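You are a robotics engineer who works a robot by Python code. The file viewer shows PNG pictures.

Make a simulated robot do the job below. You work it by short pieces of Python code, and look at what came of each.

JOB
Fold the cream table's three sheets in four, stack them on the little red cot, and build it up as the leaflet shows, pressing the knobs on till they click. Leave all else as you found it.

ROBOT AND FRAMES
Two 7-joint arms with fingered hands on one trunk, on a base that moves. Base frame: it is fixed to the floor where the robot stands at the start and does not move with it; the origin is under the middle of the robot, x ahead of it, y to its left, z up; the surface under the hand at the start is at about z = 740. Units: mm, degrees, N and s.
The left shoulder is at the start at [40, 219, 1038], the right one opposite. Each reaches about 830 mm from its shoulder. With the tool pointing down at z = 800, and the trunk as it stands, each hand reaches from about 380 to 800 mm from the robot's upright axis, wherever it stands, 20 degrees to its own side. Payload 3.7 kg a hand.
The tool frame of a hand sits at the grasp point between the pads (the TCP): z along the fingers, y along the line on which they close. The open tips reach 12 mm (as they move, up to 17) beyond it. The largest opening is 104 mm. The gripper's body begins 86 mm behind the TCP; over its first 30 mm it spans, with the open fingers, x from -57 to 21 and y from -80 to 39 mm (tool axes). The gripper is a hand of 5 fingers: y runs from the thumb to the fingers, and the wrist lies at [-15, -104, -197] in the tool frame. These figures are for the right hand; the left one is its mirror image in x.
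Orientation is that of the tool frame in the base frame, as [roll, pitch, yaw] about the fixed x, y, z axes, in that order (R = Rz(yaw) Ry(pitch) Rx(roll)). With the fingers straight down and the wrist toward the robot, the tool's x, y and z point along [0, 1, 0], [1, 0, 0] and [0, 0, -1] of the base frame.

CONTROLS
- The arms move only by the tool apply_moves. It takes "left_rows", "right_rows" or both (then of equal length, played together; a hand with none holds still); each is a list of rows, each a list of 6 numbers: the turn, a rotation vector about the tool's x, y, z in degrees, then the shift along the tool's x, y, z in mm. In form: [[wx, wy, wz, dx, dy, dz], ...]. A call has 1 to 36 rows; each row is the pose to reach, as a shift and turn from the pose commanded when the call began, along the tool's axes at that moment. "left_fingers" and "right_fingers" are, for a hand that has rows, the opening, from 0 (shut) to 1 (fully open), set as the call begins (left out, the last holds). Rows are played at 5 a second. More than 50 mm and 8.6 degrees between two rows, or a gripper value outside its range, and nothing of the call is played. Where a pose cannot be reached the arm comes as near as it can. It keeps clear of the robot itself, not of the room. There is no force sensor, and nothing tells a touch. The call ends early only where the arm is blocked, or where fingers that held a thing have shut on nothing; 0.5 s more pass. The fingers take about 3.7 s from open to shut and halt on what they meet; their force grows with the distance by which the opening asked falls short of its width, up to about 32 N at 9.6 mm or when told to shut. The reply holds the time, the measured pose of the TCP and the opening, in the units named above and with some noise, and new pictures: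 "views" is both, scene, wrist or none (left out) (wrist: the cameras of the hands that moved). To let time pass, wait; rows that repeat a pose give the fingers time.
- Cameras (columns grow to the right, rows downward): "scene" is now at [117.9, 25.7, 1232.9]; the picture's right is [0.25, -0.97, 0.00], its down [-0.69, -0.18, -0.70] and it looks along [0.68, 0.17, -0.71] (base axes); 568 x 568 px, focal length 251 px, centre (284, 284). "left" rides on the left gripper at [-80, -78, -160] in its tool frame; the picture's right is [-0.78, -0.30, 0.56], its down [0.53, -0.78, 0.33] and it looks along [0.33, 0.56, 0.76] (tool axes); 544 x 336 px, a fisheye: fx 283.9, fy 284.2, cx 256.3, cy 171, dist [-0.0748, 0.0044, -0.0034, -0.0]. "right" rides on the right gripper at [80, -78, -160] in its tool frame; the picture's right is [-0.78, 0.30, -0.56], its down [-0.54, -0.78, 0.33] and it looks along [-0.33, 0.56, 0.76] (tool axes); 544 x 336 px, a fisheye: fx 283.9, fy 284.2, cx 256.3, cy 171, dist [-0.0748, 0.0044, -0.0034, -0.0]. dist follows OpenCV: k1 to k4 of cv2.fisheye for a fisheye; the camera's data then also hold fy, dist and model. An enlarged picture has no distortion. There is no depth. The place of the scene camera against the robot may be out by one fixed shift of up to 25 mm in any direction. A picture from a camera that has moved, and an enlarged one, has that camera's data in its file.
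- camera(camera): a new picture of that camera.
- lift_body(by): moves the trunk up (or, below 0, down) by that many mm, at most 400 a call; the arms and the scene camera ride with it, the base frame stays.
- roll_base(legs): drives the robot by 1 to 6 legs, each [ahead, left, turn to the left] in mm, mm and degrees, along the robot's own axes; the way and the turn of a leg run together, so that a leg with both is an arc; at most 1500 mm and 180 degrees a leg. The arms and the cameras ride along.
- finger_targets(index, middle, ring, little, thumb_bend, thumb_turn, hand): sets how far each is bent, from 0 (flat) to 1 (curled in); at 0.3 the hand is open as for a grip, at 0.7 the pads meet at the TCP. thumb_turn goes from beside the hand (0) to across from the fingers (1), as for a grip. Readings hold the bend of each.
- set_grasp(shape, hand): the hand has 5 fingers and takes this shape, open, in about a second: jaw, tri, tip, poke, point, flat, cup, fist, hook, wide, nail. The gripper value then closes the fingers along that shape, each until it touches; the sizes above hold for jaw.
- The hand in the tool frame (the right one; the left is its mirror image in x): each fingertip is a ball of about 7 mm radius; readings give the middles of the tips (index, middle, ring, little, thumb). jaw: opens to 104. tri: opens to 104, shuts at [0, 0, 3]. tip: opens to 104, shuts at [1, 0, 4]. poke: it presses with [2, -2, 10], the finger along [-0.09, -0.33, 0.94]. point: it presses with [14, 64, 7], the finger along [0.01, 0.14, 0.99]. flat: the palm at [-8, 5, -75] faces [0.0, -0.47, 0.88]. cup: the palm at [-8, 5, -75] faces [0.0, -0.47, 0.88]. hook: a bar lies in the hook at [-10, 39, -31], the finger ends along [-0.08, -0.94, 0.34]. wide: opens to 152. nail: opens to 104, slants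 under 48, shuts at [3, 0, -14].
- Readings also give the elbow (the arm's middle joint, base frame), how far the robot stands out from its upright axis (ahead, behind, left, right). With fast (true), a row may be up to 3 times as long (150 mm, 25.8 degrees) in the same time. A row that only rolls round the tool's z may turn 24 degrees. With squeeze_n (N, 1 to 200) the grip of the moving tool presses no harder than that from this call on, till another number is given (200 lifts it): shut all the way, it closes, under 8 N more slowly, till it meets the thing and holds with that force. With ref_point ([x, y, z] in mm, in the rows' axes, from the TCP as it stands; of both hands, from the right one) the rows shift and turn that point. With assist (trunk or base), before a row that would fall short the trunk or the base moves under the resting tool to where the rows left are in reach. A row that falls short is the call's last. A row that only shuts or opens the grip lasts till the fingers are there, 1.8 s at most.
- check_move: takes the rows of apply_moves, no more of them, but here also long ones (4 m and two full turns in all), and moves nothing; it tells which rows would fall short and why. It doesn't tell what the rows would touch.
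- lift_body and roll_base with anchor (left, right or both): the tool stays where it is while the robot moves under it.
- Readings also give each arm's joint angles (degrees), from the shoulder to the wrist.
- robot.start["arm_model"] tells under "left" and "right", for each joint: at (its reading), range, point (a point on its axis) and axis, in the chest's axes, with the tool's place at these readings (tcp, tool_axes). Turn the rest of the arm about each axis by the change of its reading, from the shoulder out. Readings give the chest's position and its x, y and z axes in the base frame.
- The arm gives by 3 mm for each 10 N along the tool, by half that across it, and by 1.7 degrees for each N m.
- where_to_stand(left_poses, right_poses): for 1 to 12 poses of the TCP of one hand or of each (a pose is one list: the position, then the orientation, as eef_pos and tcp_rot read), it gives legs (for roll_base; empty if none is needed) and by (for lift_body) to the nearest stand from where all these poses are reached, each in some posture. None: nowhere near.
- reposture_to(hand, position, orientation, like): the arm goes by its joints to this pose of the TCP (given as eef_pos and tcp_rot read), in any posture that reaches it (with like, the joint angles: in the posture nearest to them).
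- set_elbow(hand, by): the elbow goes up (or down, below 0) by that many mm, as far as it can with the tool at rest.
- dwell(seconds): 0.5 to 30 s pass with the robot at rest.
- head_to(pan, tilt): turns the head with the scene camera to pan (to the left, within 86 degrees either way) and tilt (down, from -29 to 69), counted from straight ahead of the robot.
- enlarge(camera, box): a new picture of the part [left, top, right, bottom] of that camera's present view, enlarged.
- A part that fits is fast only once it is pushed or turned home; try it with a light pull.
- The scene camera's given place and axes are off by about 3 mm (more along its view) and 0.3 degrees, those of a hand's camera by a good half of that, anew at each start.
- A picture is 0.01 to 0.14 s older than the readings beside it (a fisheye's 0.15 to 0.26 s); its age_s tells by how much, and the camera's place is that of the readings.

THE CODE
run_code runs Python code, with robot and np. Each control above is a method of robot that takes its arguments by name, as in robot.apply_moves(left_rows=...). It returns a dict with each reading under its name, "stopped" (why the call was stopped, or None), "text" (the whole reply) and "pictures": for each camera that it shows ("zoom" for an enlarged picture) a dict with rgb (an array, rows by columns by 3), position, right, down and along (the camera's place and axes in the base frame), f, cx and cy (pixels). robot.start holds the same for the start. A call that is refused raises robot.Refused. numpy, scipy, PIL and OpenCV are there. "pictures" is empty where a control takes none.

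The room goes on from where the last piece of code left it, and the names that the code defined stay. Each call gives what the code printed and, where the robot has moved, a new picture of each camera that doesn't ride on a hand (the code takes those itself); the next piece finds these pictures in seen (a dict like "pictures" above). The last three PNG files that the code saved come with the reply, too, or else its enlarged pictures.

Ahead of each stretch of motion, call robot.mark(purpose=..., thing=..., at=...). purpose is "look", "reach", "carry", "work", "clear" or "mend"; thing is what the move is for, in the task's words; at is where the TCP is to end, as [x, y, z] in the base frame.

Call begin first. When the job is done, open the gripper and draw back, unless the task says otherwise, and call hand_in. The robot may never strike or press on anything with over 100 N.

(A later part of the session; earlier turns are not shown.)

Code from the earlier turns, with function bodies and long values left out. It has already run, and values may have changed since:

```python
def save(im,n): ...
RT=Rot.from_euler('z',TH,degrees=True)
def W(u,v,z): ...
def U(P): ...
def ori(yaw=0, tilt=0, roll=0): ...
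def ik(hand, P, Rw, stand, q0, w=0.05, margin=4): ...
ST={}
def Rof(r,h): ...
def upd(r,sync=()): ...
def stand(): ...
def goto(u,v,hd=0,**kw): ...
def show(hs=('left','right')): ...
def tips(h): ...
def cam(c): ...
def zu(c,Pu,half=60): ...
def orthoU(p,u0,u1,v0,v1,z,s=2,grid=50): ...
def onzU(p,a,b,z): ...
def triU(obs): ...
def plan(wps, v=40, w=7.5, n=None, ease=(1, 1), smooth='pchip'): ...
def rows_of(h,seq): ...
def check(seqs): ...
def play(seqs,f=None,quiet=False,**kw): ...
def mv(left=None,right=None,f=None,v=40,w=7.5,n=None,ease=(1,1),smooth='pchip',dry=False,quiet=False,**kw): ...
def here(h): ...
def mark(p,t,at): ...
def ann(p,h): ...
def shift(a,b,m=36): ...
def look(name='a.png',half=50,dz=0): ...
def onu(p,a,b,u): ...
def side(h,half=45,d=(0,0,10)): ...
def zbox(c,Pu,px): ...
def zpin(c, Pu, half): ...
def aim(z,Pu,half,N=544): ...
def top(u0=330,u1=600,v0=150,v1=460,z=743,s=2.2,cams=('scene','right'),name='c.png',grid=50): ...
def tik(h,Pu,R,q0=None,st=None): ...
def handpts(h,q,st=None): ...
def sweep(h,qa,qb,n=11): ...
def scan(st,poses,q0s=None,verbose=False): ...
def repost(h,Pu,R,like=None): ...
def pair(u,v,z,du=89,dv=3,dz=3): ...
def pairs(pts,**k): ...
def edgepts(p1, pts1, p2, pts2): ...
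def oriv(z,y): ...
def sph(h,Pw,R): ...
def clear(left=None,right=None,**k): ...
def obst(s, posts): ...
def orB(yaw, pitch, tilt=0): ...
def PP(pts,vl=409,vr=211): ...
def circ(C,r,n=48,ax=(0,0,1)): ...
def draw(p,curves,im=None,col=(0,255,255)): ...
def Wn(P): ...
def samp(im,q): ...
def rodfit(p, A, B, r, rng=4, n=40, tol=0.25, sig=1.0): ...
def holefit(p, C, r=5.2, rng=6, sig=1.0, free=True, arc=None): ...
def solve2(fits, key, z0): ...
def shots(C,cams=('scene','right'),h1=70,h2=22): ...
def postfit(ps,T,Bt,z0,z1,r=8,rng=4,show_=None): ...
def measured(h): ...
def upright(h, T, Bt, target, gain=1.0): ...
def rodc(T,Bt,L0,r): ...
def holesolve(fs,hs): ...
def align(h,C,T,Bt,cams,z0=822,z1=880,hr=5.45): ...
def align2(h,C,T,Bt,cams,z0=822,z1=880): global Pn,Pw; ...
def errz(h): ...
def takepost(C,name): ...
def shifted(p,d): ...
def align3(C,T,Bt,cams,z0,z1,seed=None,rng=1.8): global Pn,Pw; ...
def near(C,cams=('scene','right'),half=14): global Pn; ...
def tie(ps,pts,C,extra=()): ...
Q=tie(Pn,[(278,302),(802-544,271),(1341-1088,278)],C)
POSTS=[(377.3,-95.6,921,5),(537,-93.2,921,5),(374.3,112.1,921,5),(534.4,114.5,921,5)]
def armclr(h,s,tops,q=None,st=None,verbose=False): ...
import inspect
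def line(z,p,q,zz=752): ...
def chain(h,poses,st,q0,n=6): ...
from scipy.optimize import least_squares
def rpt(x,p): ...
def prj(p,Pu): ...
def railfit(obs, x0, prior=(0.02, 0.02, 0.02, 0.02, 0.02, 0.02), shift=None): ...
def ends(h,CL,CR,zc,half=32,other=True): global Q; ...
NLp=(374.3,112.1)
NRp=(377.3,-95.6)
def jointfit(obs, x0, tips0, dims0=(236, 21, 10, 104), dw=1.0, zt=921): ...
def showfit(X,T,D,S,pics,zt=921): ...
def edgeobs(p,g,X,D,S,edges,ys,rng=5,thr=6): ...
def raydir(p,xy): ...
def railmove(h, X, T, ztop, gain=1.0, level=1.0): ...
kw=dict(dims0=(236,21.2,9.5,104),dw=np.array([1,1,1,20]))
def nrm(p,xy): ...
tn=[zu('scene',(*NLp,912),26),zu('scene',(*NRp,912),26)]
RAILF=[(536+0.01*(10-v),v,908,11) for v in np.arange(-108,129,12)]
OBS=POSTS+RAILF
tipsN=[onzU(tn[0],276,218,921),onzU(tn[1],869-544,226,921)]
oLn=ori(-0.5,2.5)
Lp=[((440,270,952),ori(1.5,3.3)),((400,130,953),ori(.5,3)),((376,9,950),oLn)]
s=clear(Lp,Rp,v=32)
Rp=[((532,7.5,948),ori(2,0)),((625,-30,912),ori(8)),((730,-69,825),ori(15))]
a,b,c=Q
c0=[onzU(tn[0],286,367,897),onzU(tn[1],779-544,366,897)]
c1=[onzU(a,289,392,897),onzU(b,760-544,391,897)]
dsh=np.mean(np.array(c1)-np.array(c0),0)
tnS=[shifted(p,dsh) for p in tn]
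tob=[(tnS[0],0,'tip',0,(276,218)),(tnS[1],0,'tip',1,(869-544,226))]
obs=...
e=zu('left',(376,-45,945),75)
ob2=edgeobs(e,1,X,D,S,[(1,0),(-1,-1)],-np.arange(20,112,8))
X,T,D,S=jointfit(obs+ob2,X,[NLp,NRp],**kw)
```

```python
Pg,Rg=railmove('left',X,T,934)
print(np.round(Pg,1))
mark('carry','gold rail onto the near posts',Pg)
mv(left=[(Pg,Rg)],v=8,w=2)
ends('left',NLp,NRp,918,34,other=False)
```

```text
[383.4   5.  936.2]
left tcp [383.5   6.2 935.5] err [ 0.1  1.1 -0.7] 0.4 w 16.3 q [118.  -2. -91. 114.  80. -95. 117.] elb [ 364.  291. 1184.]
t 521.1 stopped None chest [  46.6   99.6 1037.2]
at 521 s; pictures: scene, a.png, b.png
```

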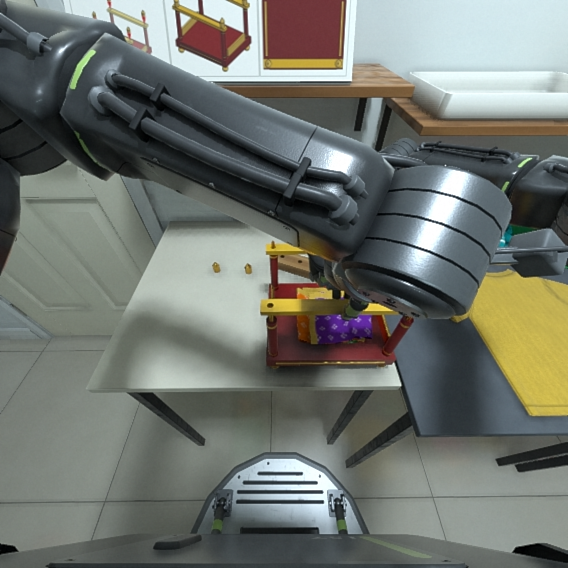

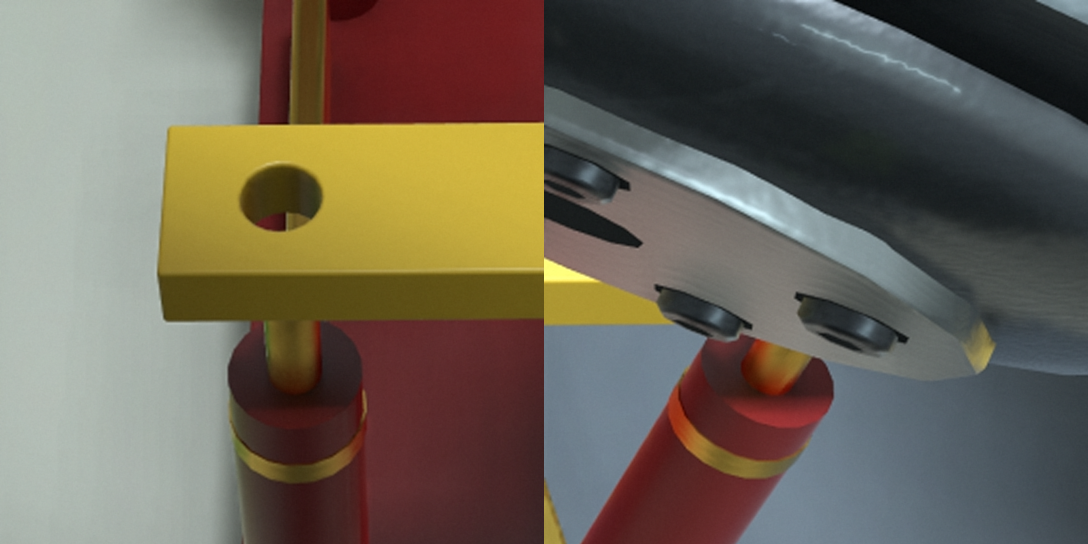

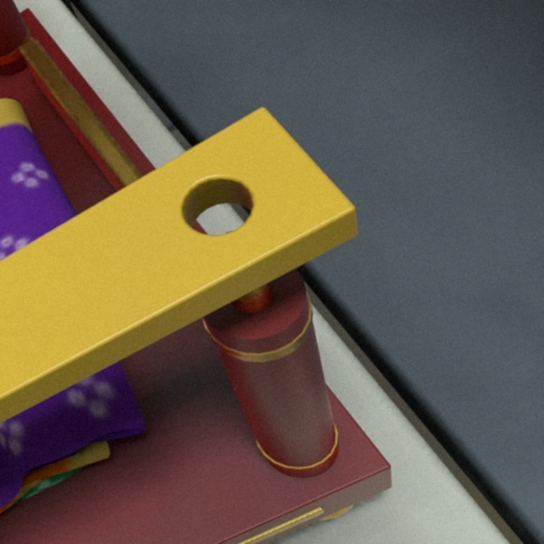

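```python
src=inspect.getsource(jointfit).replace("elif k=='hole'","elif k=='top': P=np.r_[T[a],zt-24]\n            elif k=='hole'")
exec(src)
a,b,c=Q
obs=[(a,0,'top',0,(296,373)),(b,0,'top',1,(768-544,380)),(a,0,'hole',1,(281,197)),(a,0,'c',(1,1,0),(168,126)),(a,0,'c',(-1,1,0),(158,273)),(a,0,'c',(-1,1,-1),(165,321)),(a,0,'l',(1,0),(543,123)),(a,0,'l',(-1,-1),(543,318)),
(b,0,'l',(-1,-1),(1,325)),(b,0,'l',(-1,0),(1,281)),
(c,1,'top',1,(255,294)),(c,1,'hole',-1,(217,206)),(c,1,'c',(1,-1,0),(262,107)),(c,1,'c',(-1,-1,0),(356,208)),(c,1,'c',(-1,-1,-1),(357,235)),(c,1,'l',(1,0),(0,259)),(c,1,'l',(-1,-1),(0,422))]
kw=dict(dims0=(235.3,21.4,9.4,104),dw=np.array([3,3,3,20]))
X,T,D,S=jointfit(obs,(376,9,934,0,0,0),[NLp,NRp],**kw)
e=zu('left',(376,-45,932),75)
ob2=edgeobs(e,1,X,D,S,[(1,0),(-1,-1)],-np.arange(20,112,8))
X,T,D,S=jointfit(obs+ob2,X,[NLp,NRp],**kw)
showfit(X,T,D,S,[(a,0),(b,0),(c,1),(e,1)],zt=920)
```

```text
rail [376.9    8.62 932.98   0.19   0.11   0.76] dims [235.2  21.6   9.4 104. ] rms 0.61 shifts [[2.5, -3.5, 2.4]]
tips [[375.3, 112.1], [376.8, -95.8]] gap 207.9 yaw 0.4 
holes(bottom) [[375.5, 112.6, 923.9], [378.3, -95.3, 923.2]]
to go: L [-0.2 -0.5] R [-1.5 -0.5] mid [-0.8 -0.5] dyaw -0.36
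rail [376.64   8.58 933.33   0.41   0.22   0.92] dims [235.1  21.6   9.4 104. ] rms 0.54 shifts [[2.1, -3.3, 3.3]]
tips [[375.3, 112.1], [376.8, -95.8]] gap 208.0 yaw 0.4 
holes(bottom) [[374.9, 112.6, 924.7], [378.3, -95.3, 923.2]]
to go: L [ 0.4 -0.5] R [-1.5 -0.5] mid [-0.5 -0.5] dyaw -0.51
at 521 s; pictures: a.png, b.png
```

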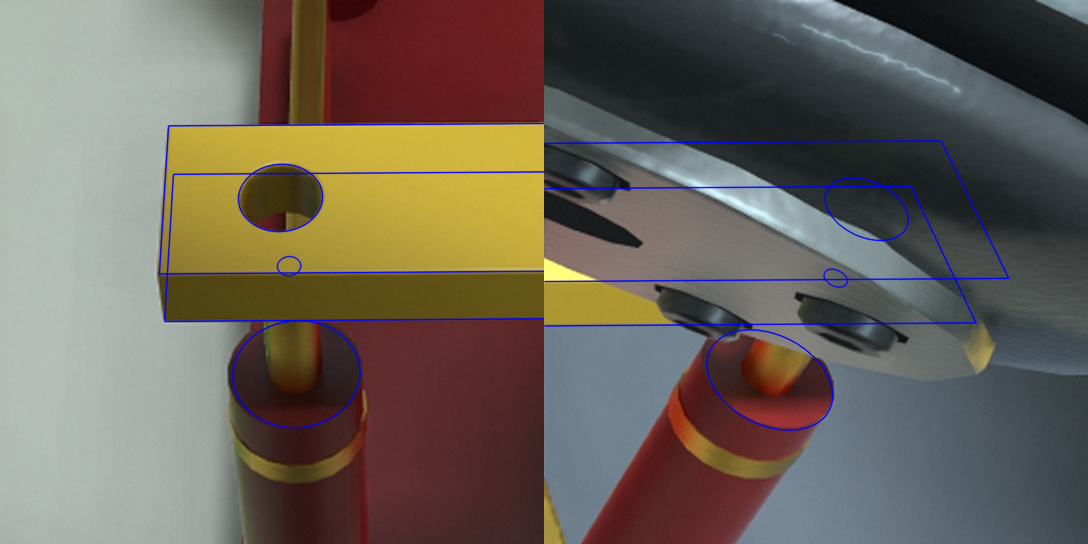

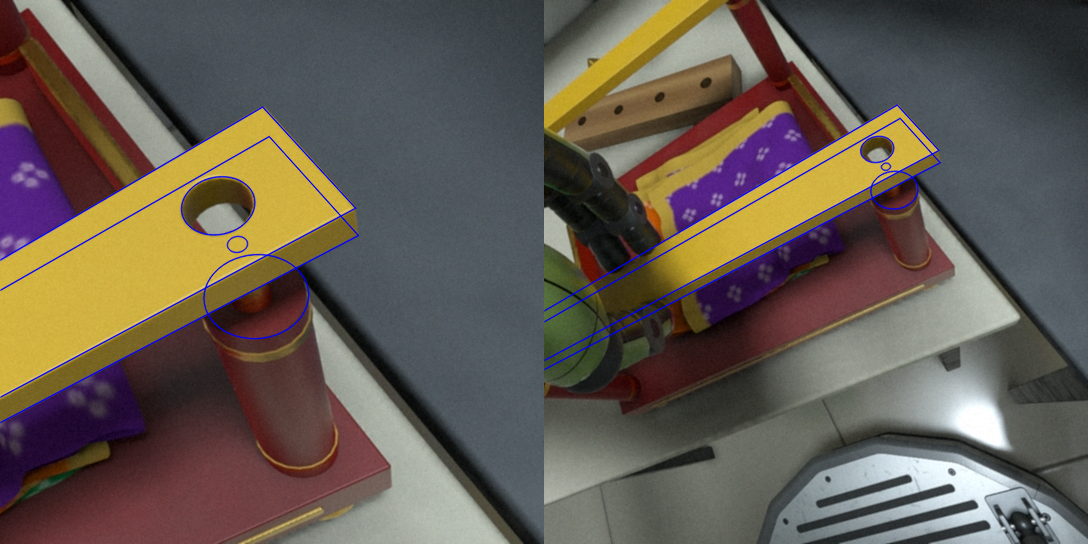

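```python
P=here('left'); mv(left=[((P[0]-0.7,P[1]-0.5,P[2]-3),None),((P[0]-0.7,P[1]-0.5,P[2]-12),None)],v=4)
ends('left',NLp,NRp,912,34,other=False)
save(np.hstack([Q[0]['rgb'][:544,:544],Q[2]['rgb']]),'a.png')
```

```text
left tcp [383.6   5.5 923.9] err [ 0.9  1.  -0.3] 0.1 w 16.3 q [117.  -2. -92. 114.  79. -95. 118.] elb [ 367.  288. 1178.]
t 522.6 stopped None chest [  46.7   99.6 1037.2]
at 523 s; pictures: scene, b.png, a.png
```

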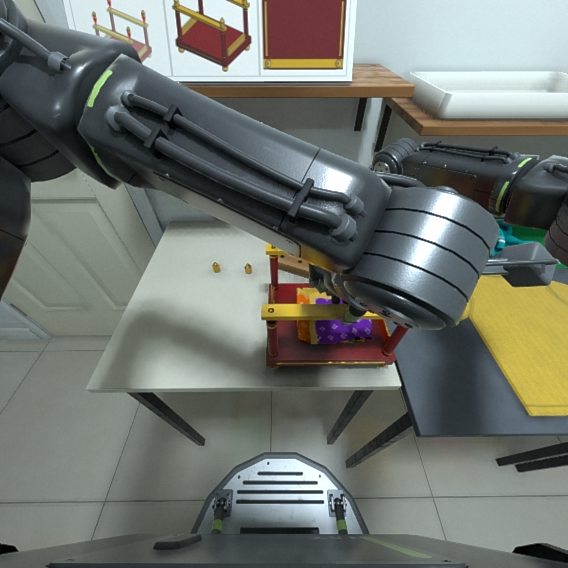

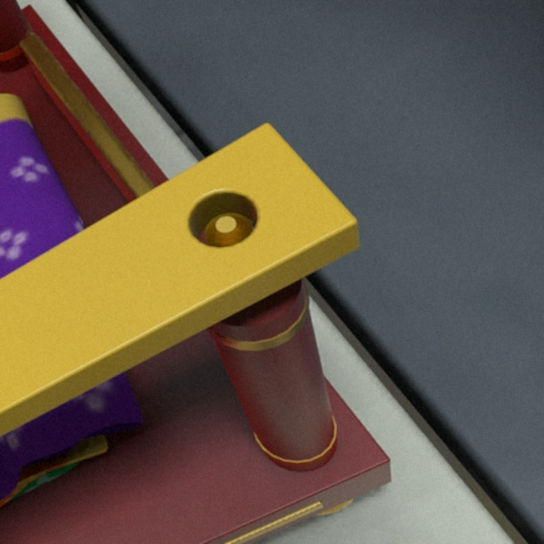

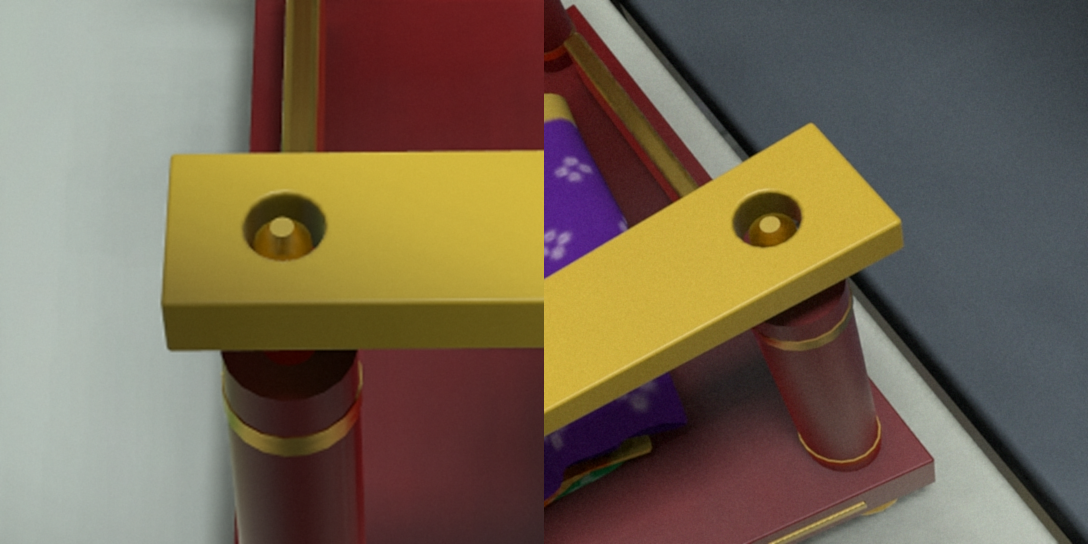

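```python
P=here('left'); mv(left=[((P[0],P[1],P[2]-15.3),None)],v=6)
ends('left',NLp,NRp,905,34,other=False)
save(np.hstack([Q[0]['rgb'][:544,:544],Q[2]['rgb']]),'a.png')
k4=zu('right',(744,-69,758),24); k3=zu('right',(742,73,758),24)
save(np.hstack([k4['rgb'],k3['rgb']]),'b.png'); save(cam('right')['rgb'],'c.png')
```

```text
left tcp [383.3   5.8 910.2] err [0.6 1.3 1.3] 0.2 w 16.3 q [115.  -3. -94. 115.  77. -95. 120.] elb [ 370.  284. 1171.]
t 523.8 stopped None chest [  46.5   99.6 1037.3]
at 524 s; pictures: scene, a.png, b.png, c.png
```

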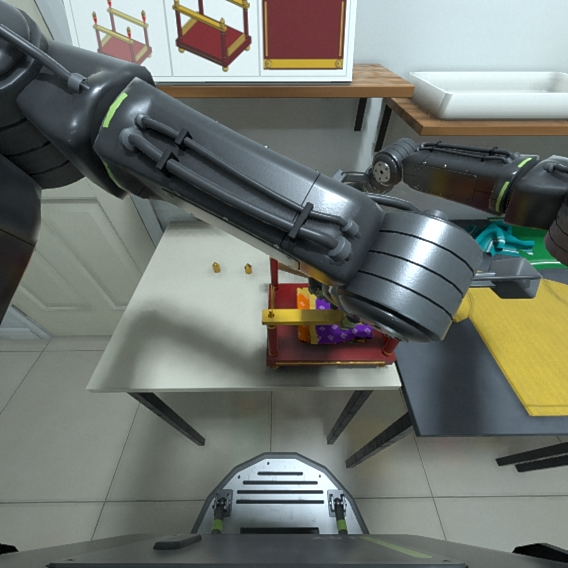

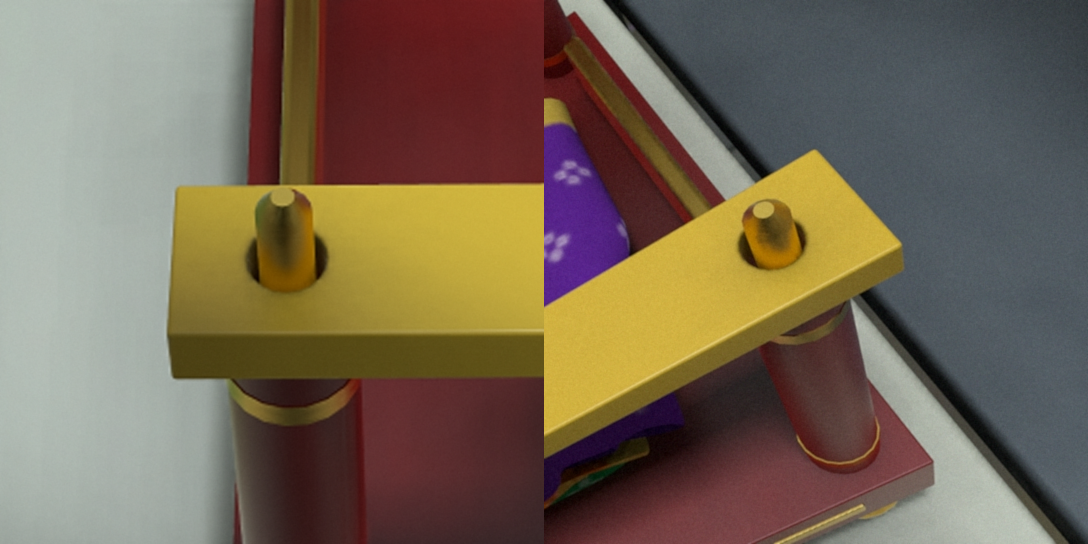

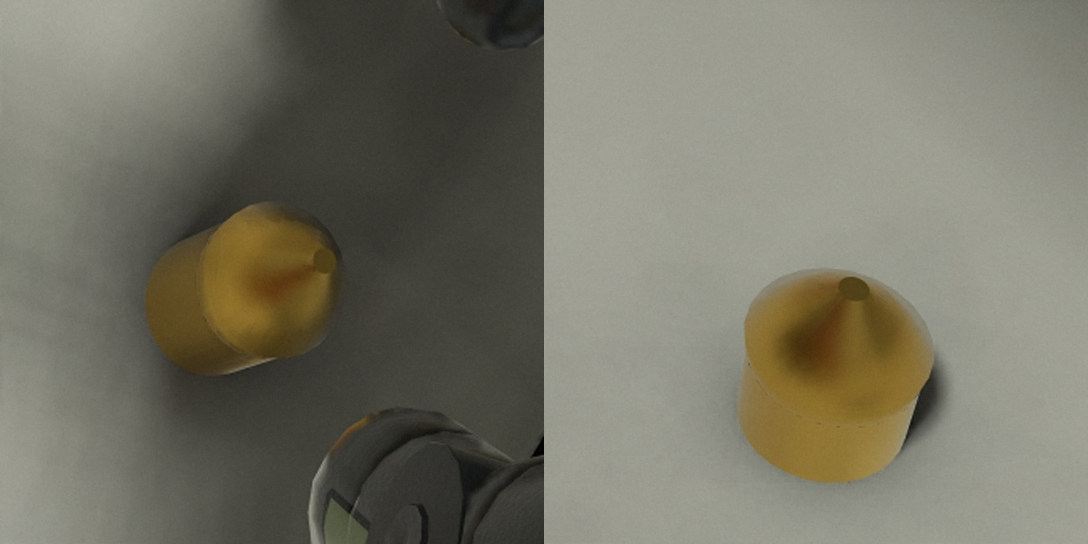

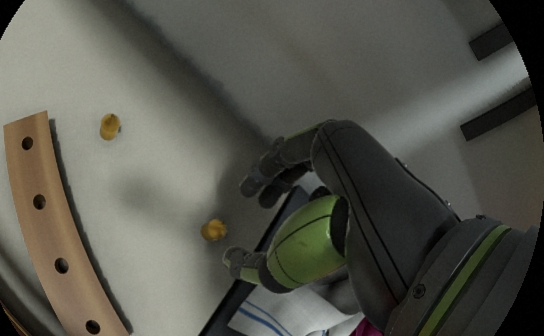

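```python
def onrim(p,pts,z):
    P=np.array([onzU(p,*x,z)[:2] for x in pts]); s=least_squares(lambda x:np.linalg.norm(P-x[:2],axis=1)-x[2],np.r_[P.mean(0),8]); return s.x
for p,rim,tip in ((k4,[(147,300),(158,264),(180,242),(156,341),(183,367),(215,375)],(324,261)),(k3,[(738-544,408),(755-544,452),(790-544,474),(835-544,483),(880-544,471),(902-544,450)],(853-544,289))):
    c=onrim(p,rim,743); best=min((np.linalg.norm(onzU(p,*tip,z)[:2]-c[:2]),z) for z in np.arange(760,790,.25)); print(c.round(2),best)
    print(' tip at 776',onzU(p,*tip,776).round(1))
```

```text
[740.89 -69.21   8.88] (np.float64(0.0946977354920383), np.float64(773.75))
 tip at 776 [739.7 -68.6 776. ]
[735.33  66.71   9.02] (np.float64(0.09082211846258849), np.float64(773.75))
 tip at 776 [734.3  66.  776. ]
at 524 s; pictures: none, as the robot has not moved
```

```python
RAILN=[(376.5+0.01*(8-v),v,908,11) for v in np.arange(-108,129,12)]
OBS=POSTS+RAILF+RAILN
def offR(yaw,ox=1.3,oy=-1.0):
    t=np.radians(yaw); return ox*np.array([-np.sin(t),np.cos(t)])+oy*np.array([np.cos(t),np.sin(t)])
K4=np.array([740.9,-69.2]); K3=np.array([735.3,66.7]); g4=K4+offR(15)
Lp=[((385,8,950),ori(0)),((450,130,955),ori(-22)),((545,205,915),ori(-48)),((620,197,820),ori(-60))]
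Rp=[((733,-68.7,810),ori(15)),((737,-68.4,795),ori(15)),((*g4,778),ori(15)),((*g4,759.5),ori(15))]
s=clear(Lp,Rp,v=36); obst(s,OBS); armclr('right',s,OBS); armclr('left',s,OBS)
print(mv(left=Lp,right=Rp,v=36,dry=True)['stopped'])
for yaw in (40,50,60): chain('right',[((*g4,759.5),ori(15)),((735,-68,830),ori(15)),((600,-80,945),ori(30)),((377,-96,950),ori(yaw)),((377,-96,922),ori(yaw))],stand(),ST['right_joint angles'])
```

```text
hand-hand [164, 165, 160, 156, 155, 158, 160, 163, 165, 162, 149, 140, 137, 137, 138]
left posts [-12, 10, 24, 33, 42, 54, 53, 47, 48, 53, 54, 62, 69, 76, 78] shelf 55
right posts [86, 81, 77, 76, 75, 74, 72, 71, 69, 67, 63, 61, 59, 58, 57] shelf 23
right arm [71, 65, 58, 56, 54, 52, 49, 46, 43, 39, 34, 31, 28, 26, 25] q [  91.   23. -112.   54.   91.  -38.   21.] err 0.0 elbow [ 385. -227. 1035.] wrist [ 643. -110.  957.]
left arm [115, 137, 143, 135, 133, 139, 151, 165, 170, 160, 142, 127, 117, 112, 111] q [ 85.  34. -87.  78.  98. -55. -20.] err 0.0 elbow [ 355.  482. 1018.] wrist [ 581.  295. 1017.]
15 rows
every row is in reach
left fingertips at the last pose, as now bent (base frame): [[594.0, 252.0, 816.0], [608.0, 262.0, 816.0], [611.0, 286.0, 885.0], [620.0, 295.0, 890.0], [582.0, 283.0, 817.0]]
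right fingertips at the last pose, as now bent (base frame): [[763.0, 35.0, 756.0], [769.0, 19.0, 756.0], [745.0, -8.0, 815.0], [748.0, -19.0, 822.0], [719.0, 9.0, 757.0]]
None
  right [735 -68 830] [  98.   26. -110.   58.   92.  -45.   22.] 0.0 0.0 elb [ 379. -239. 1073.] wr [ 638. -109. 1027.]
  right [600 -80 945] [ 115.   47. -107.   94.   96.  -55.   18.] 0.0 0.0 elb [ 297. -339. 1131.] wr [ 517. -145. 1142.]
  right [377 -96 950] [ 129.   77. -103.  139.   99.  -66.   26.] 0.0 0.0 elb [ 163. -424. 1092.] wr [ 307. -175. 1147.]
  right [377 -96 922] [ 125.   77. -106.  140.   94.  -62.   26.] 3.8 0.5 elb [ 162. -426. 1084.] wr [ 312. -176. 1121.]
  right [735 -68 830] [  98.   26. -110.   58.   92.  -45.   22.] 0.0 0.0 elb [ 379. -239. 1073.] wr [ 638. -109. 1027.]
  right [600 -80 945] [ 115.   47. -107.   94.   96.  -55.   18.] 0.0 0.0 elb [ 297. -339. 1131.] wr [ 517. -145. 1142.]
  right [377 -96 950] [ 126.   77. -102.  136.  105.  -64.   11.] 0.0 0.0 elb [ 163. -425. 1087.] wr [ 321. -186. 1147.]
  right [377 -96 922] [ 123.   78. -105.  138.  100.  -61.   11.] 0.0 0.0 elb [ 160. -427. 1078.] wr [ 321. -186. 1119.]
  right [735 -68 830] [  98.   26. -110.   58.   92.  -45.   22.] 0.0 0.0 elb [ 379. -239. 1073.] wr [ 638. -109. 1027.]
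  right [600 -80 945] [ 115.   47. -107.   94.   96.  -55.   18.] 0.0 0.0 elb [ 297. -339. 1131.] wr [ 517. -145. 1142.]
  right [377 -96 950] [ 123.   77. -101.  132.  112.  -64.   -3.] 0.0 0.0 elb [ 167. -424. 1085.] wr [ 338. -194. 1147.]
  right [377 -96 922] [ 120.   78. -103.  134.  108.  -60.   -3.] 0.0 0.0 elb [ 164. -426. 1076.] wr [ 338. -194. 1119.]
at 524 s; pictures: scene
```

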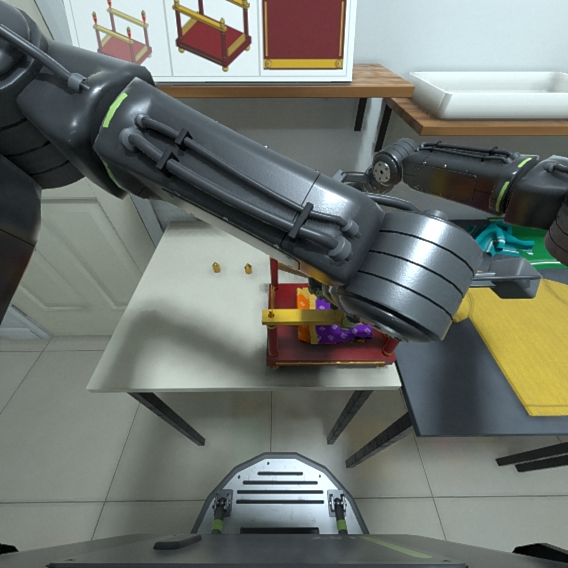

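```python
mark('clear','near gold rail',(385,8,950))
mv(left=[(tuple(here('left')),None)],n=1,f=36,quiet=True)
mark('reach','knobs',(*g4,759.5))
mv(left=Lp,right=Rp,v=36)
k4=zu('right',(*K4,756),30); k2=zu('left',(630,188,758),24); k1=zu('left',(635,273,758),24)
save(np.hstack([k4['rgb'],k2['rgb']]),'b.png'); save(cam('left')['rgb'],'c.png'); print(ST['right_fingertips'])
```

```text
left tcp [620.5 198.3 820.3] err [0.5 1.3 0.3] 0.2 w 34.5 q [ 86.  35. -87.  79.  98. -54. -20.] elb [ 354.  487. 1021.]
right tcp [740.1 -66.7 760. ] err [0.5 1.5 0.5] 0.2 w 36.1 q [  91.   24. -112.   54.   90.  -37.   22.] elb [ 383. -226. 1039.]
t 529.5 stopped None chest [  47.3  100.9 1040.5]
[[8.0, 25.5, 3.9], [-8.6, 25.1, 3.9], [-24.3, -7.1, -54.7], [-37.6, -8.8, -61.9], [-0.3, -26.5, 2.6]]
at 530 s; pictures: scene, b.png, c.png
```

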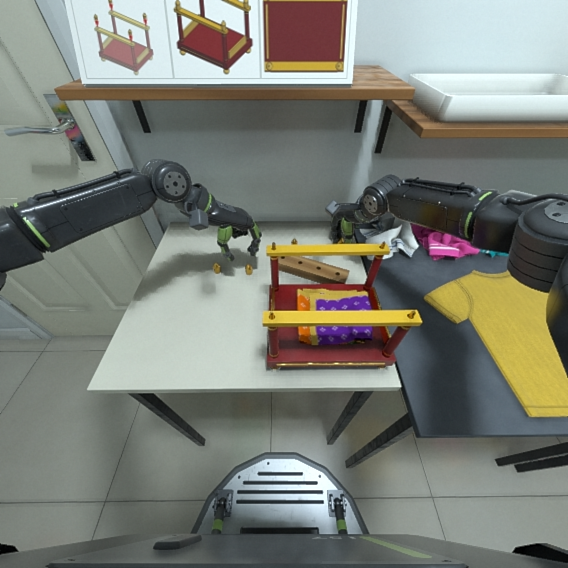

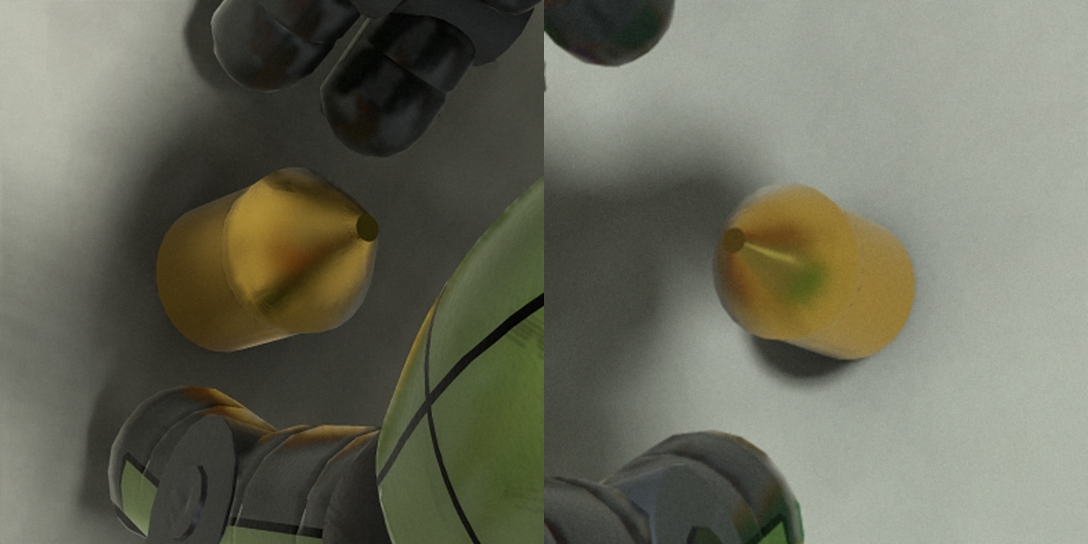

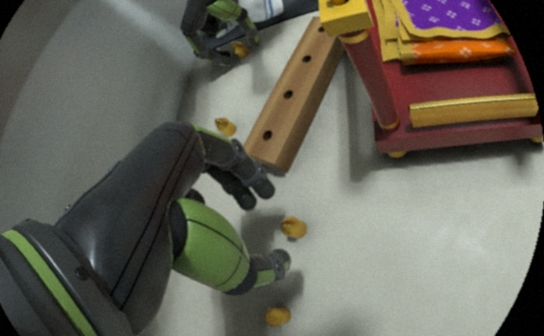

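```python
def intool(h,Pu):
    P,R=measured(h); return R.inv().apply(W(*Pu)-W(*P))
def ontoolz(h,p,xy,z):
    P,R=measured(h); o=R.inv().apply(np.array(p['position'])-W(*P)); d=R.inv().apply(raydir(p,xy)); return o+d*(z-o[2])/d[2]
def knobfit(p,rim,tip):
    # level base of unknown height, radius 9, tip 30.8 above
    def f(x):
        P=np.array([onzU(p,*q,x[2])[:2] for q in rim]); return np.r_[np.linalg.norm(P-x[:2],axis=1)-8.95,onzU(p,*tip,x[2]+30.8)[:2]-x[:2],(x[2]-743)*.1]
    s=least_squares(f,np.r_[onzU(p,*tip,774)[:2],743]); print('knob',s.x.round(1),s.fun.round(2)); return s.x
x4=knobfit(k4,[(156,270),(165,232),(190,208),(168,318),(195,344),(228,351)],(367,228))
print('in tool',intool('right',(x4[0],x4[1],756)).round(1))
print('tips seen',ontoolz('right',k4,(268,33),3.9).round(1),ontoolz('right',k4,(381,98),3.9).round(1))
x2=knobfit(k2,[(915-544,287),(905-544,249),(880-544,225),(903-544,329),(878-544,352),(848-544,359)],(734-544,240))
fl=zu('left',here('left'),40); save(fl['rgb'],'a.png'); print(ST['left_fingertips'])
```

```text
knob [740.8 -69.1 743.7] [-0.11  0.06  0.15  0.07  0.01 -0.08 -0.1  -0.18  0.07]
in tool [-2.5  0.   4. ]
tips seen [ 8.5 25.3  3.9] [-9.2 26.5  3.9]
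knob [631.3 188.7 743.3] [-0.03 -0.09 -0.09  0.11  0.07 -0.04 -0.   -0.21  0.03]
[[-9.1, 25.1, 3.7], [8.1, 24.4, 3.8], [25.5, -6.9, -54.2], [35.8, -8.4, -62.1], [0.4, -25.7, 2.7]]
at 530 s; pictures: a.png
```

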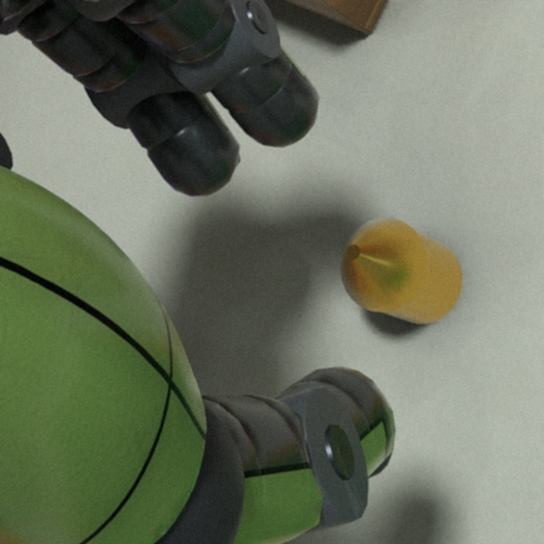

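```python
tl=[ontoolz('left',fl,(277,103),3.7),ontoolz('left',fl,(196,152),3.8)]; print(np.round(tl,1))
mx=np.mean(tl,0); print('left finger middle seen',mx.round(1))
K2=x2[:2]; g2=K2+offR(-60,-mx[0],-(mx[1]-24.8)*.5); print(g2.round(1))
g4=here('right')[:2]+offR(15,-1.8,0)
P=here('right')
mv(left=[((*(g2*.8+.2*np.array([620,197])),790),ori(-60)),((*g2,776),ori(-60)),((*g2,759.5),ori(-60))],right=[((*g4,759.5),None)]*3,v=16)
k4=zu('right',(*K4,756),30); k2=zu('left',(*K2,756),30)
save(np.hstack([k4['rgb'],k2['rgb']]),'b.png')
```

```text
[[-10.   25.2   3.7]
 [  7.6  25.9   3.8]]
left finger middle seen [-1.2 25.6  3.8]
[632.2 189.6]
left tcp [632.4 191.1 759. ] err [ 0.2  1.5 -0.5] 0.1 w 34.5 q [ 79.  31. -87.  73.  96. -50. -24.] elb [359. 469. 988.]
right tcp [740.6 -68.7 760.4] err [0.6 1.3 0.9] 0.2 w 36.1 q [  91.   24. -112.   54.   90.  -38.   21.] elb [ 383. -228. 1039.]
t 531.3 stopped None chest [  47.4  100.9 1040.5]
at 531 s; pictures: scene, b.png
```

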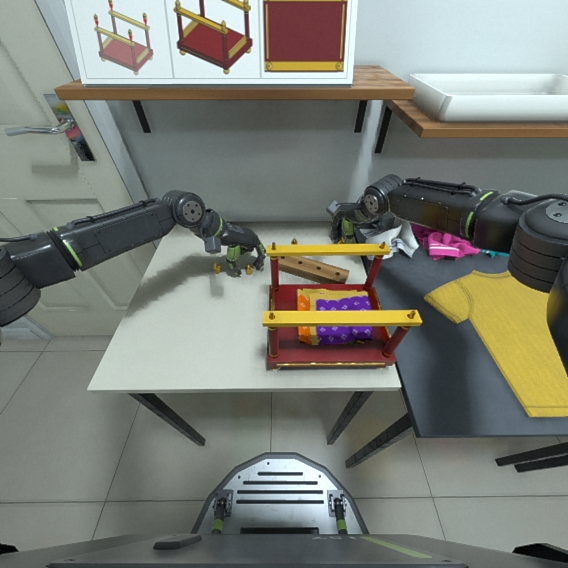

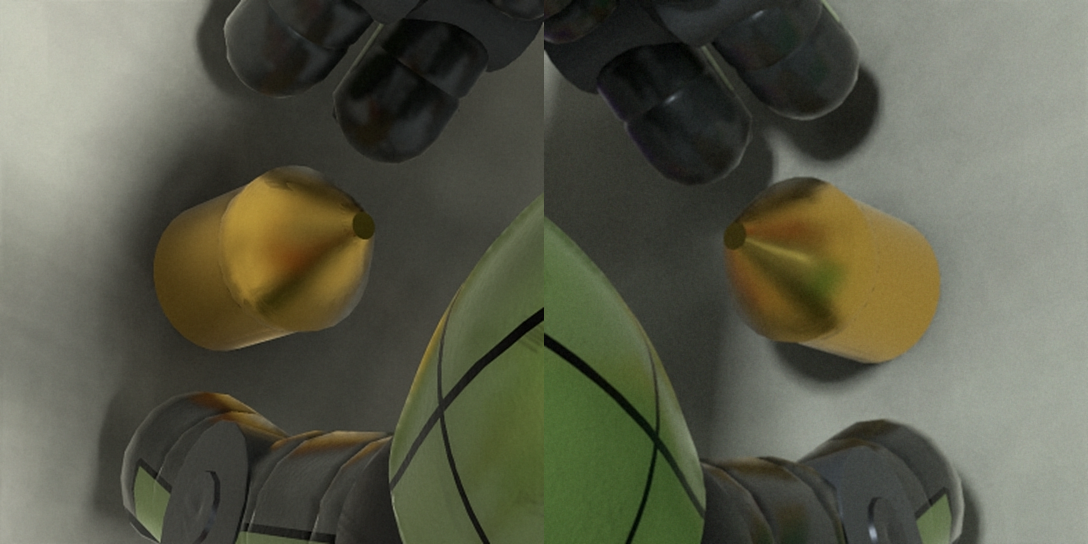

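```python
x4=knobfit(k4,[(153,268),(162,230),(187,206),(165,316),(192,342),(225,350)],(363,226)); tr=intool('right',(x4[0],x4[1],756)); print('right in tool',tr.round(1))
x2=knobfit(k2,[(941-544,285),(931-544,246),(905-544,218),(929-544,329),(903-544,354),(872-544,363)],(735-544,235)); tl=intool('left',(x2[0],x2[1],756)); print('left in tool',tl.round(1))
if abs(tr[0]+.35)<1.2 and abs(tl[0]+1.2)<1.2:
    mv(left=[(tuple(here('left')),None)],right=[(tuple(here('right')),None)],n=1,f=10,squeeze_n=200)
    print(ST['left_fingertips'],ST['right_fingertips'])
    k4=zu('right',(*K4,756),30); k2=zu('left',(*K2,756),30)
    save(np.hstack([k4['rgb'],k2['rgb']]),'b.png')
```

```text
knob [740.8 -69.  743.7] [-0.11  0.1   0.21  0.03 -0.03 -0.03 -0.16 -0.24  0.07]
right in tool [-0.3  0.   4.4]
knob [630.3 189.5 742.4] [-0.09 -0.21  0.15  0.09  0.03  0.06 -0.1  -0.12 -0.06]
left in tool [-2.5  0.3  3. ]
at 531 s; pictures: none, as the robot has not moved
```

```python
gl=here('left')[:2]+offR(-60,-1.2,0)
mv(left=[((*gl,759.3),None)],right=[(tuple(here('right')),None)],n=1,quiet=True)
mv(left=[(tuple(here('left')),None)],right=[(tuple(here('right')),None)],n=1,f=10,squeeze_n=200)
print(ST['left_fingertips'],ST['right_fingertips'])
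k4=zu('right',(*K4,756),30); k2=zu('left',(*K2,756),30)
save(np.hstack([k4['rgb'],k2['rgb']]),'b.png')
```

```text
left tcp [631.5 189.8 758.7] err [ 0.3  0.7 -0.6] 0.2 w 11.7 q [ 79.  31. -87.  73.  96. -50. -24.] elb [359. 469. 988.]
right tcp [740.6 -68.6 760.3] err [0.6 1.4 0.8] 0.2 w 12.4 q [  91.   24. -112.   54.   90.  -37.   21.] elb [ 383. -228. 1039.]
t 533.1 stopped None chest [  47.4  100.9 1040.5]
[[-9.2, 10.8, 4.5], [8.6, 13.2, 2.6], [25.7, -6.7, -59.9], [36.2, -6.7, -66.0], [-0.3, -11.7, 2.2]] [[8.2, 10.9, 3.9], [-8.6, 13.6, 2.4], [-24.9, -6.9, -59.9], [-35.2, -6.6, -66.1], [0.0, -13.0, 2.1]]
at 533 s; pictures: scene, b.png
```

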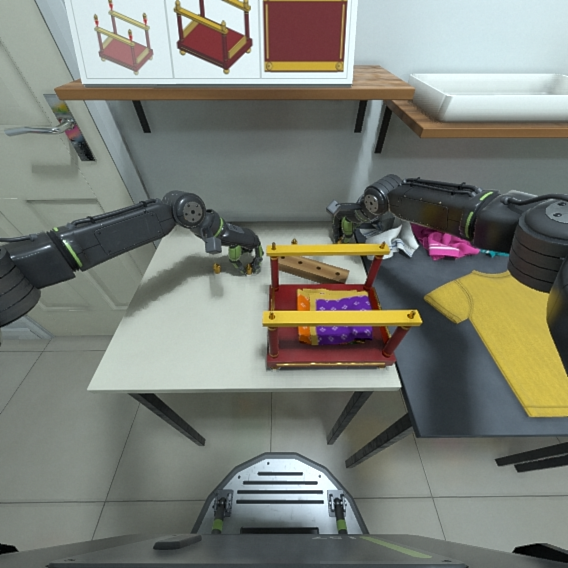

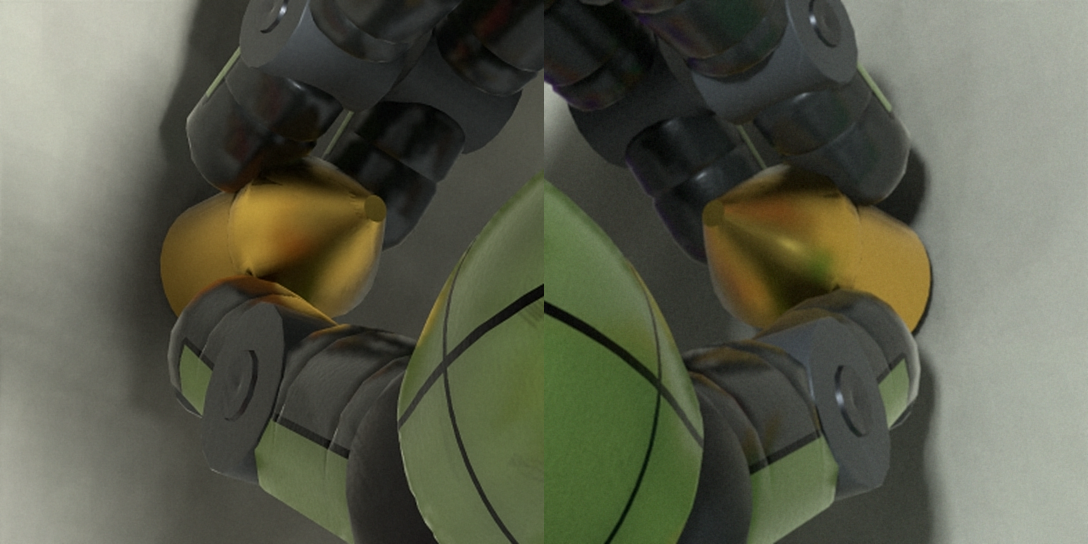

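```python
FLp=(535.8,113.8); FRp=(538.1,-94.2); NLp=(375.3,112.1); NRp=(377.3,-95.7)
Rp=[((739,-69,790),ori(15)),((705,-69,860),ori(17)),((590,-72,945),ori(30)),((470,-85,958),ori(45)),((375,-97,950),ori(55))]
Lp=[((631,189.5,790),ori(-60)),((624,184,855),ori(-63)),((595,162,925),ori(-72)),((560,134,953),ori(-80)),((537,114,950),ori(-85))]
s=clear(Lp,Rp,v=36); obst(s,OBS); armclr('right',s,OBS); armclr('left',s,OBS)
r=mv(left=Lp,right=Rp,v=36,dry=True)
```

```text
hand-hand [154, 153, 154, 156, 162, 168, 156, 145, 135, 129, 128, 132, 141, 151, 156, 158]
left posts [71, 80, 80, 79, 76, 70, 62, 53, 45, 38, 33, 25, 18, 13, 11, 10] shelf 24
right posts [62, 74, 86, 88, 76, 68, 56, 42, 27, 18, 35, 58, 45, 21, 11, 10] shelf 8
right arm [33, 50, 74, 84, 89, 98, 110, 121, 130, 142, 155, 148, 143, 142, 142, 142] q [ 125.   78. -102.  135.  109.  -64.    4.] err 0.0 elbow [ 161. -425. 1086.] wrist [ 327. -191. 1147.]
left arm [97, 100, 109, 119, 128, 136, 143, 148, 152, 155, 156, 153, 149, 145, 142, 141] q [ 95.  27. -78.  84. 110. -72. -28.] err 0.0 elbow [ 374.  447. 1072.] wrist [ 543.  219. 1147.]
16 rows
every row is in reach
left fingertips at the last pose, as now bent (base frame): [[514.0, 163.0, 946.0], [532.0, 165.0, 947.0], [544.0, 188.0, 1010.0], [554.0, 190.0, 1016.0], [518.0, 188.0, 948.0]]
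right fingertips at the last pose, as now bent (base frame): [[382.0, -39.0, 946.0], [398.0, -45.0, 947.0], [402.0, -71.0, 1010.0], [412.0, -76.0, 1016.0], [378.0, -64.0, 948.0]]
at 533 s; pictures: scene
```

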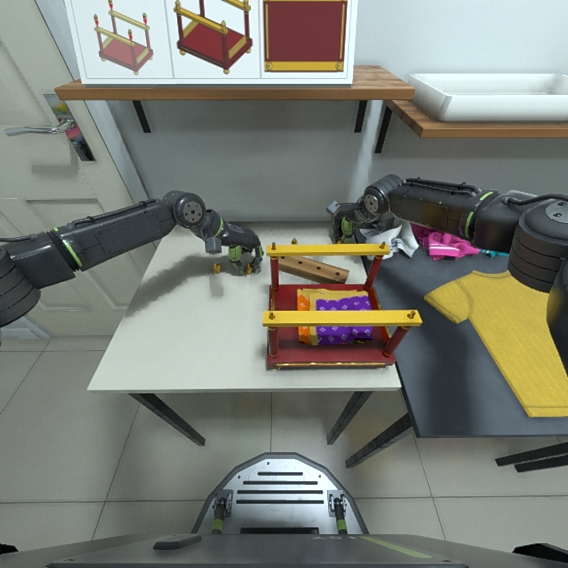

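```python
Rp[1]=((695,-69,855),ori(17))
mark('carry','knobs to the near right and far left pins',(375,-97,950))
mv(left=Lp,right=Rp,v=36)
def kn(h,C,zc=930,half=28,name='a.png',extra=None):
    ps=[zu('scene',(*C,zc),half),zu(h,(*C,zc),half)]
    if extra: ps.append(zu(extra,(*C,zc),half))
    save(np.hstack([p['rgb'][:544,:544] for p in ps]),name); return ps
QR=kn('right',NRp,name='a.png',half=32); QL=kn('left',FLp,name='b.png',half=32)
```

```text
left tcp [537.4 115.6 949.7] err [ 0.4  1.6 -0.3] 0.3 w 11.5 q [ 96.  27. -79.  84. 111. -71. -28.] elb [ 372.  449. 1074.]
right tcp [375.2 -96.2 949.6] err [ 0.2  0.8 -0.4] 0.3 w 11.7 q [ 124.   78. -101.  134.  109.  -64.    3.] elb [ 159. -423. 1086.]
t 537.6 stopped None chest [  45.5  100.  1039.9]
at 538 s; pictures: scene, a.png, b.png
```

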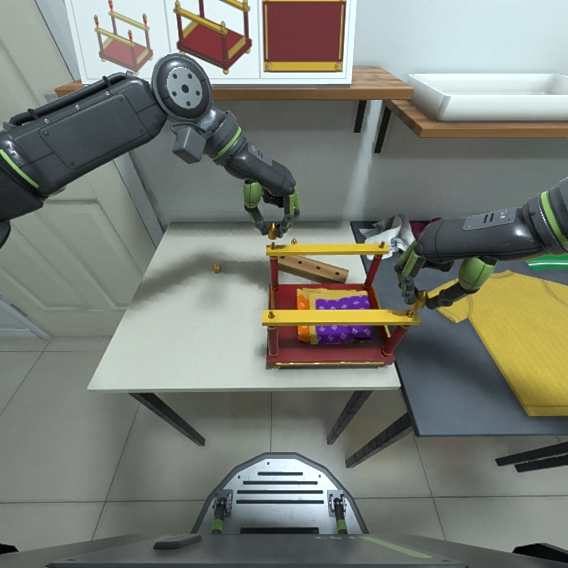

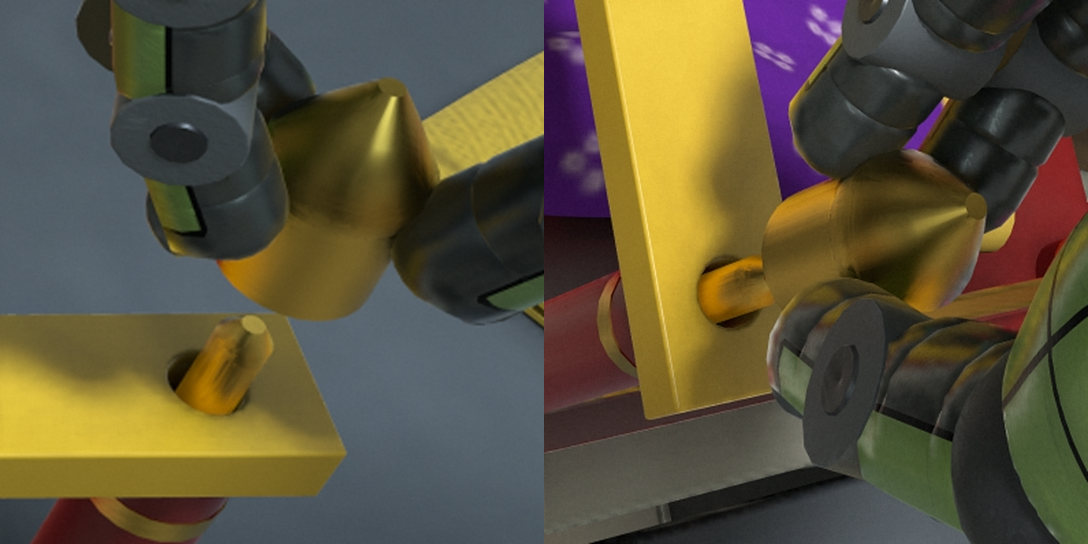

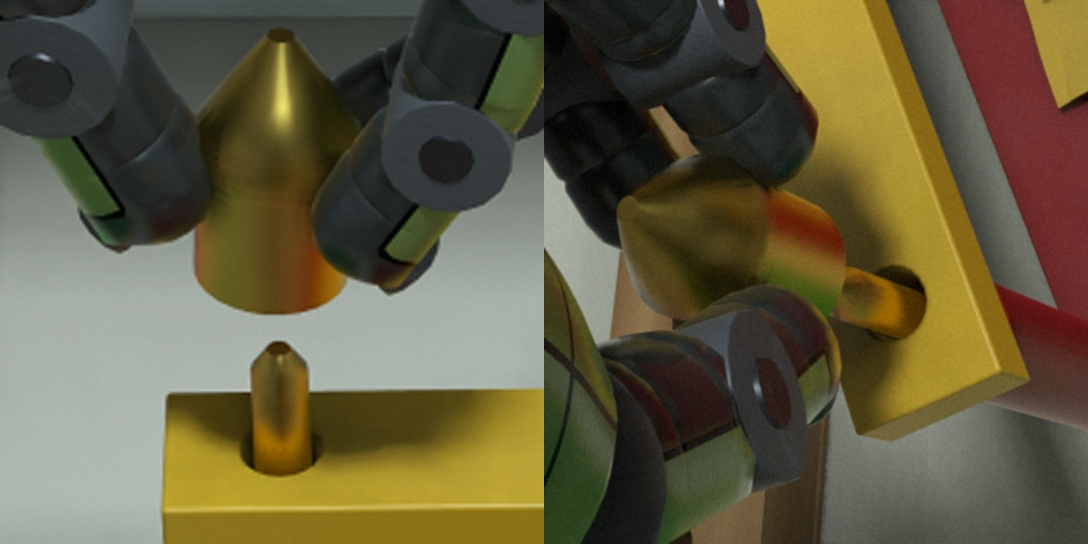

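```python
KH,KR=30.8,8.95
def kfit(h,obs,C,side,zin=16.5,zt=921,zr=906.6,sw=.3):
    # unknown: knob base(3), lean(2), pin tip(2), rail's end middle(2), shifts
    G=max(o[1] for o in obs); Pm=measured(h)[0]
    def un(x): return x[:3],x[3:5],x[5:7],x[7:9],np.r_[np.zeros((1,3)),x[9:].reshape(G,3)]
    def f(x):
        B,L,T,E,S=un(x); ax=np.r_[np.tan(np.radians(L)),1]; ax/=np.linalg.norm(ax); r=[]
        for p,g,k,a,xy in obs:
            if k=='rim':
                o=U(p['position'])-S[g]; d=RT.inv().apply(raydir(p,xy)); t=(B-o)@ax/(d@ax); Pp=o+t*d
                r.append((np.linalg.norm(Pp-B)-KR)*p['f']/t*.7); continue
            if k=='ktip': P=B+KH*ax
            elif k=='tip': P=np.r_[T,zt]
            elif k=='c': P=np.r_[E+[a[0]*10.7,a[0]*.1],zr+a[1]*9.4]
            r+=list(prj(p,P+S[g])[0]-xy)
        n=len(r)
        return np.r_[r,(B[2]+S[1][2]-(Pm[2]-zin))*1.5,L*.1,(T-C)*.02,(E-C-[0,side*13.6])*.05,S[1:].ravel()*sw],n
    x0=np.r_[Pm[:2],Pm[2]-zin,0,0,C,C[0],C[1]+side*13.6,np.zeros(3*G)]
    s=least_squares(lambda x:f(x)[0],x0); B,L,T,E,S=un(s.x); n=f(s.x)[1]
    cov=np.linalg.inv(s.jac.T@s.jac); e=np.zeros((2,len(x0))); e[0,5]=e[1,6]=1; e[0,0]=e[1,1]=-1
    print(h,'base',B.round(1),'lean',L.round(1),'tip',T.round(1),'end',E.round(1),'shift',S[1:].round(1).tolist(),'rms',np.sqrt(np.mean(s.fun[:n]**2)).round(2),'TO GO',(T-B[:2]).round(1),'+-',(1.5*np.sqrt(np.diag(e@cov@e.T))).round(1),'gap',round(B[2]-zt,1))
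    return B,L,T
def rim(p,g,pts,dx=0): return [(p,g,'rim',0,(x-dx,y)) for x,y in pts]
a,c=QR
oR_=[(a,0,'ktip',0,(391,88)),(a,0,'tip',0,(254,324)),(a,0,'c',(-1,0),(346,452)),(a,0,'c',(1,0),(288,315)),(a,0,'c',(-1,-1),(319,494))]+rim(a,0,[(219,265),(235,288),(262,306),(300,319),(335,319),(360,308)])+\
 [(c,1,'ktip',0,(975-544,206)),(c,1,'c',(-1,0),(678-544,415)),(c,1,'c',(-1,-1),(646-544,418))]+rim(c,1,[(762,250),(767,222),(780,203),(766,280),(775,298)],544)
BR,LR,TR=kfit('right',oR_,np.array(NRp),-1)
a,c=QL
oL_=[(a,0,'ktip',0,(280,35)),(a,0,'tip',0,(278,347)),(a,0,'c',(1,0),(167,394)),(a,0,'c',(-1,0),(163,512))]+rim(a,0,[(196,270),(205,290),(235,307),(270,313),(305,310),(335,297)])+\
 [(c,1,'ktip',0,(627-544,208)),(c,1,'c',(-1,0),(1003-544,374)),(c,1,'c',(-1,-1),(1029-544,379)),(c,1,'c',(1,0),(858-544,433)),(c,1,'c',(1,-1),(888-544,440))]+rim(c,1,[(845,265),(838,232),(820,208),(842,300)],544)
BL,LL,TL=kfit('left',oL_,np.array(FLp),1)
```

```text
right base [378.3 -96.1 932.9] lean [2.6 0.4] tip [377.7 -96. ] end [ 379.1 -109.9] shift [[-2.6, -0.3, -0.5]] rms 0.95 TO GO [-0.5  0.1] +- [0.4 0.3] gap 11.9
left base [535.2 114.8 933. ] lean [ 1.6 -4. ] tip [535.4 114.5] end [533.4 128.6] shift [[1.7, 1.9, 2.3]] rms 1.38 TO GO [ 0.2 -0.3] +- [0.4 0.2] gap 12.0
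at 538 s; pictures: none, as the robot has not moved
```

```python
Pl=here('left')+[0.2,-0.5,0]; Pr=here('right')+[-0.5,0.1,0]
mark('carry','knobs onto the near right and far left pins',Pr+[0,0,-17])
mv(left=[(tuple(Pl+[0,0,-8]),None),(tuple(Pl+[0,0,-17]),None)],right=[(tuple(Pr+[0,0,-8]),None),(tuple(Pr+[0,0,-17]),None)],v=5)
QR=kn('right',NRp,920,name='a.png',half=32); QL=kn('left',FLp,920,name='b.png',half=32)
```

```text
left tcp [537.4 114.2 932.7] err [ 0.2  0.7 -0.3] 0.3 w 12.0 q [ 94.  28. -79.  85. 109. -70. -28.] elb [ 372.  451. 1065.]
right tcp [374.6 -96.  932.7] err [ 0.1  0.9 -0.3] 0.3 w 12.9 q [ 122.   79. -102.  136.  106.  -62.    3.] elb [ 157. -425. 1080.]
t 539.3 stopped None chest [  45.5   99.9 1039.9]
at 539 s; pictures: scene, a.png, b.png
```

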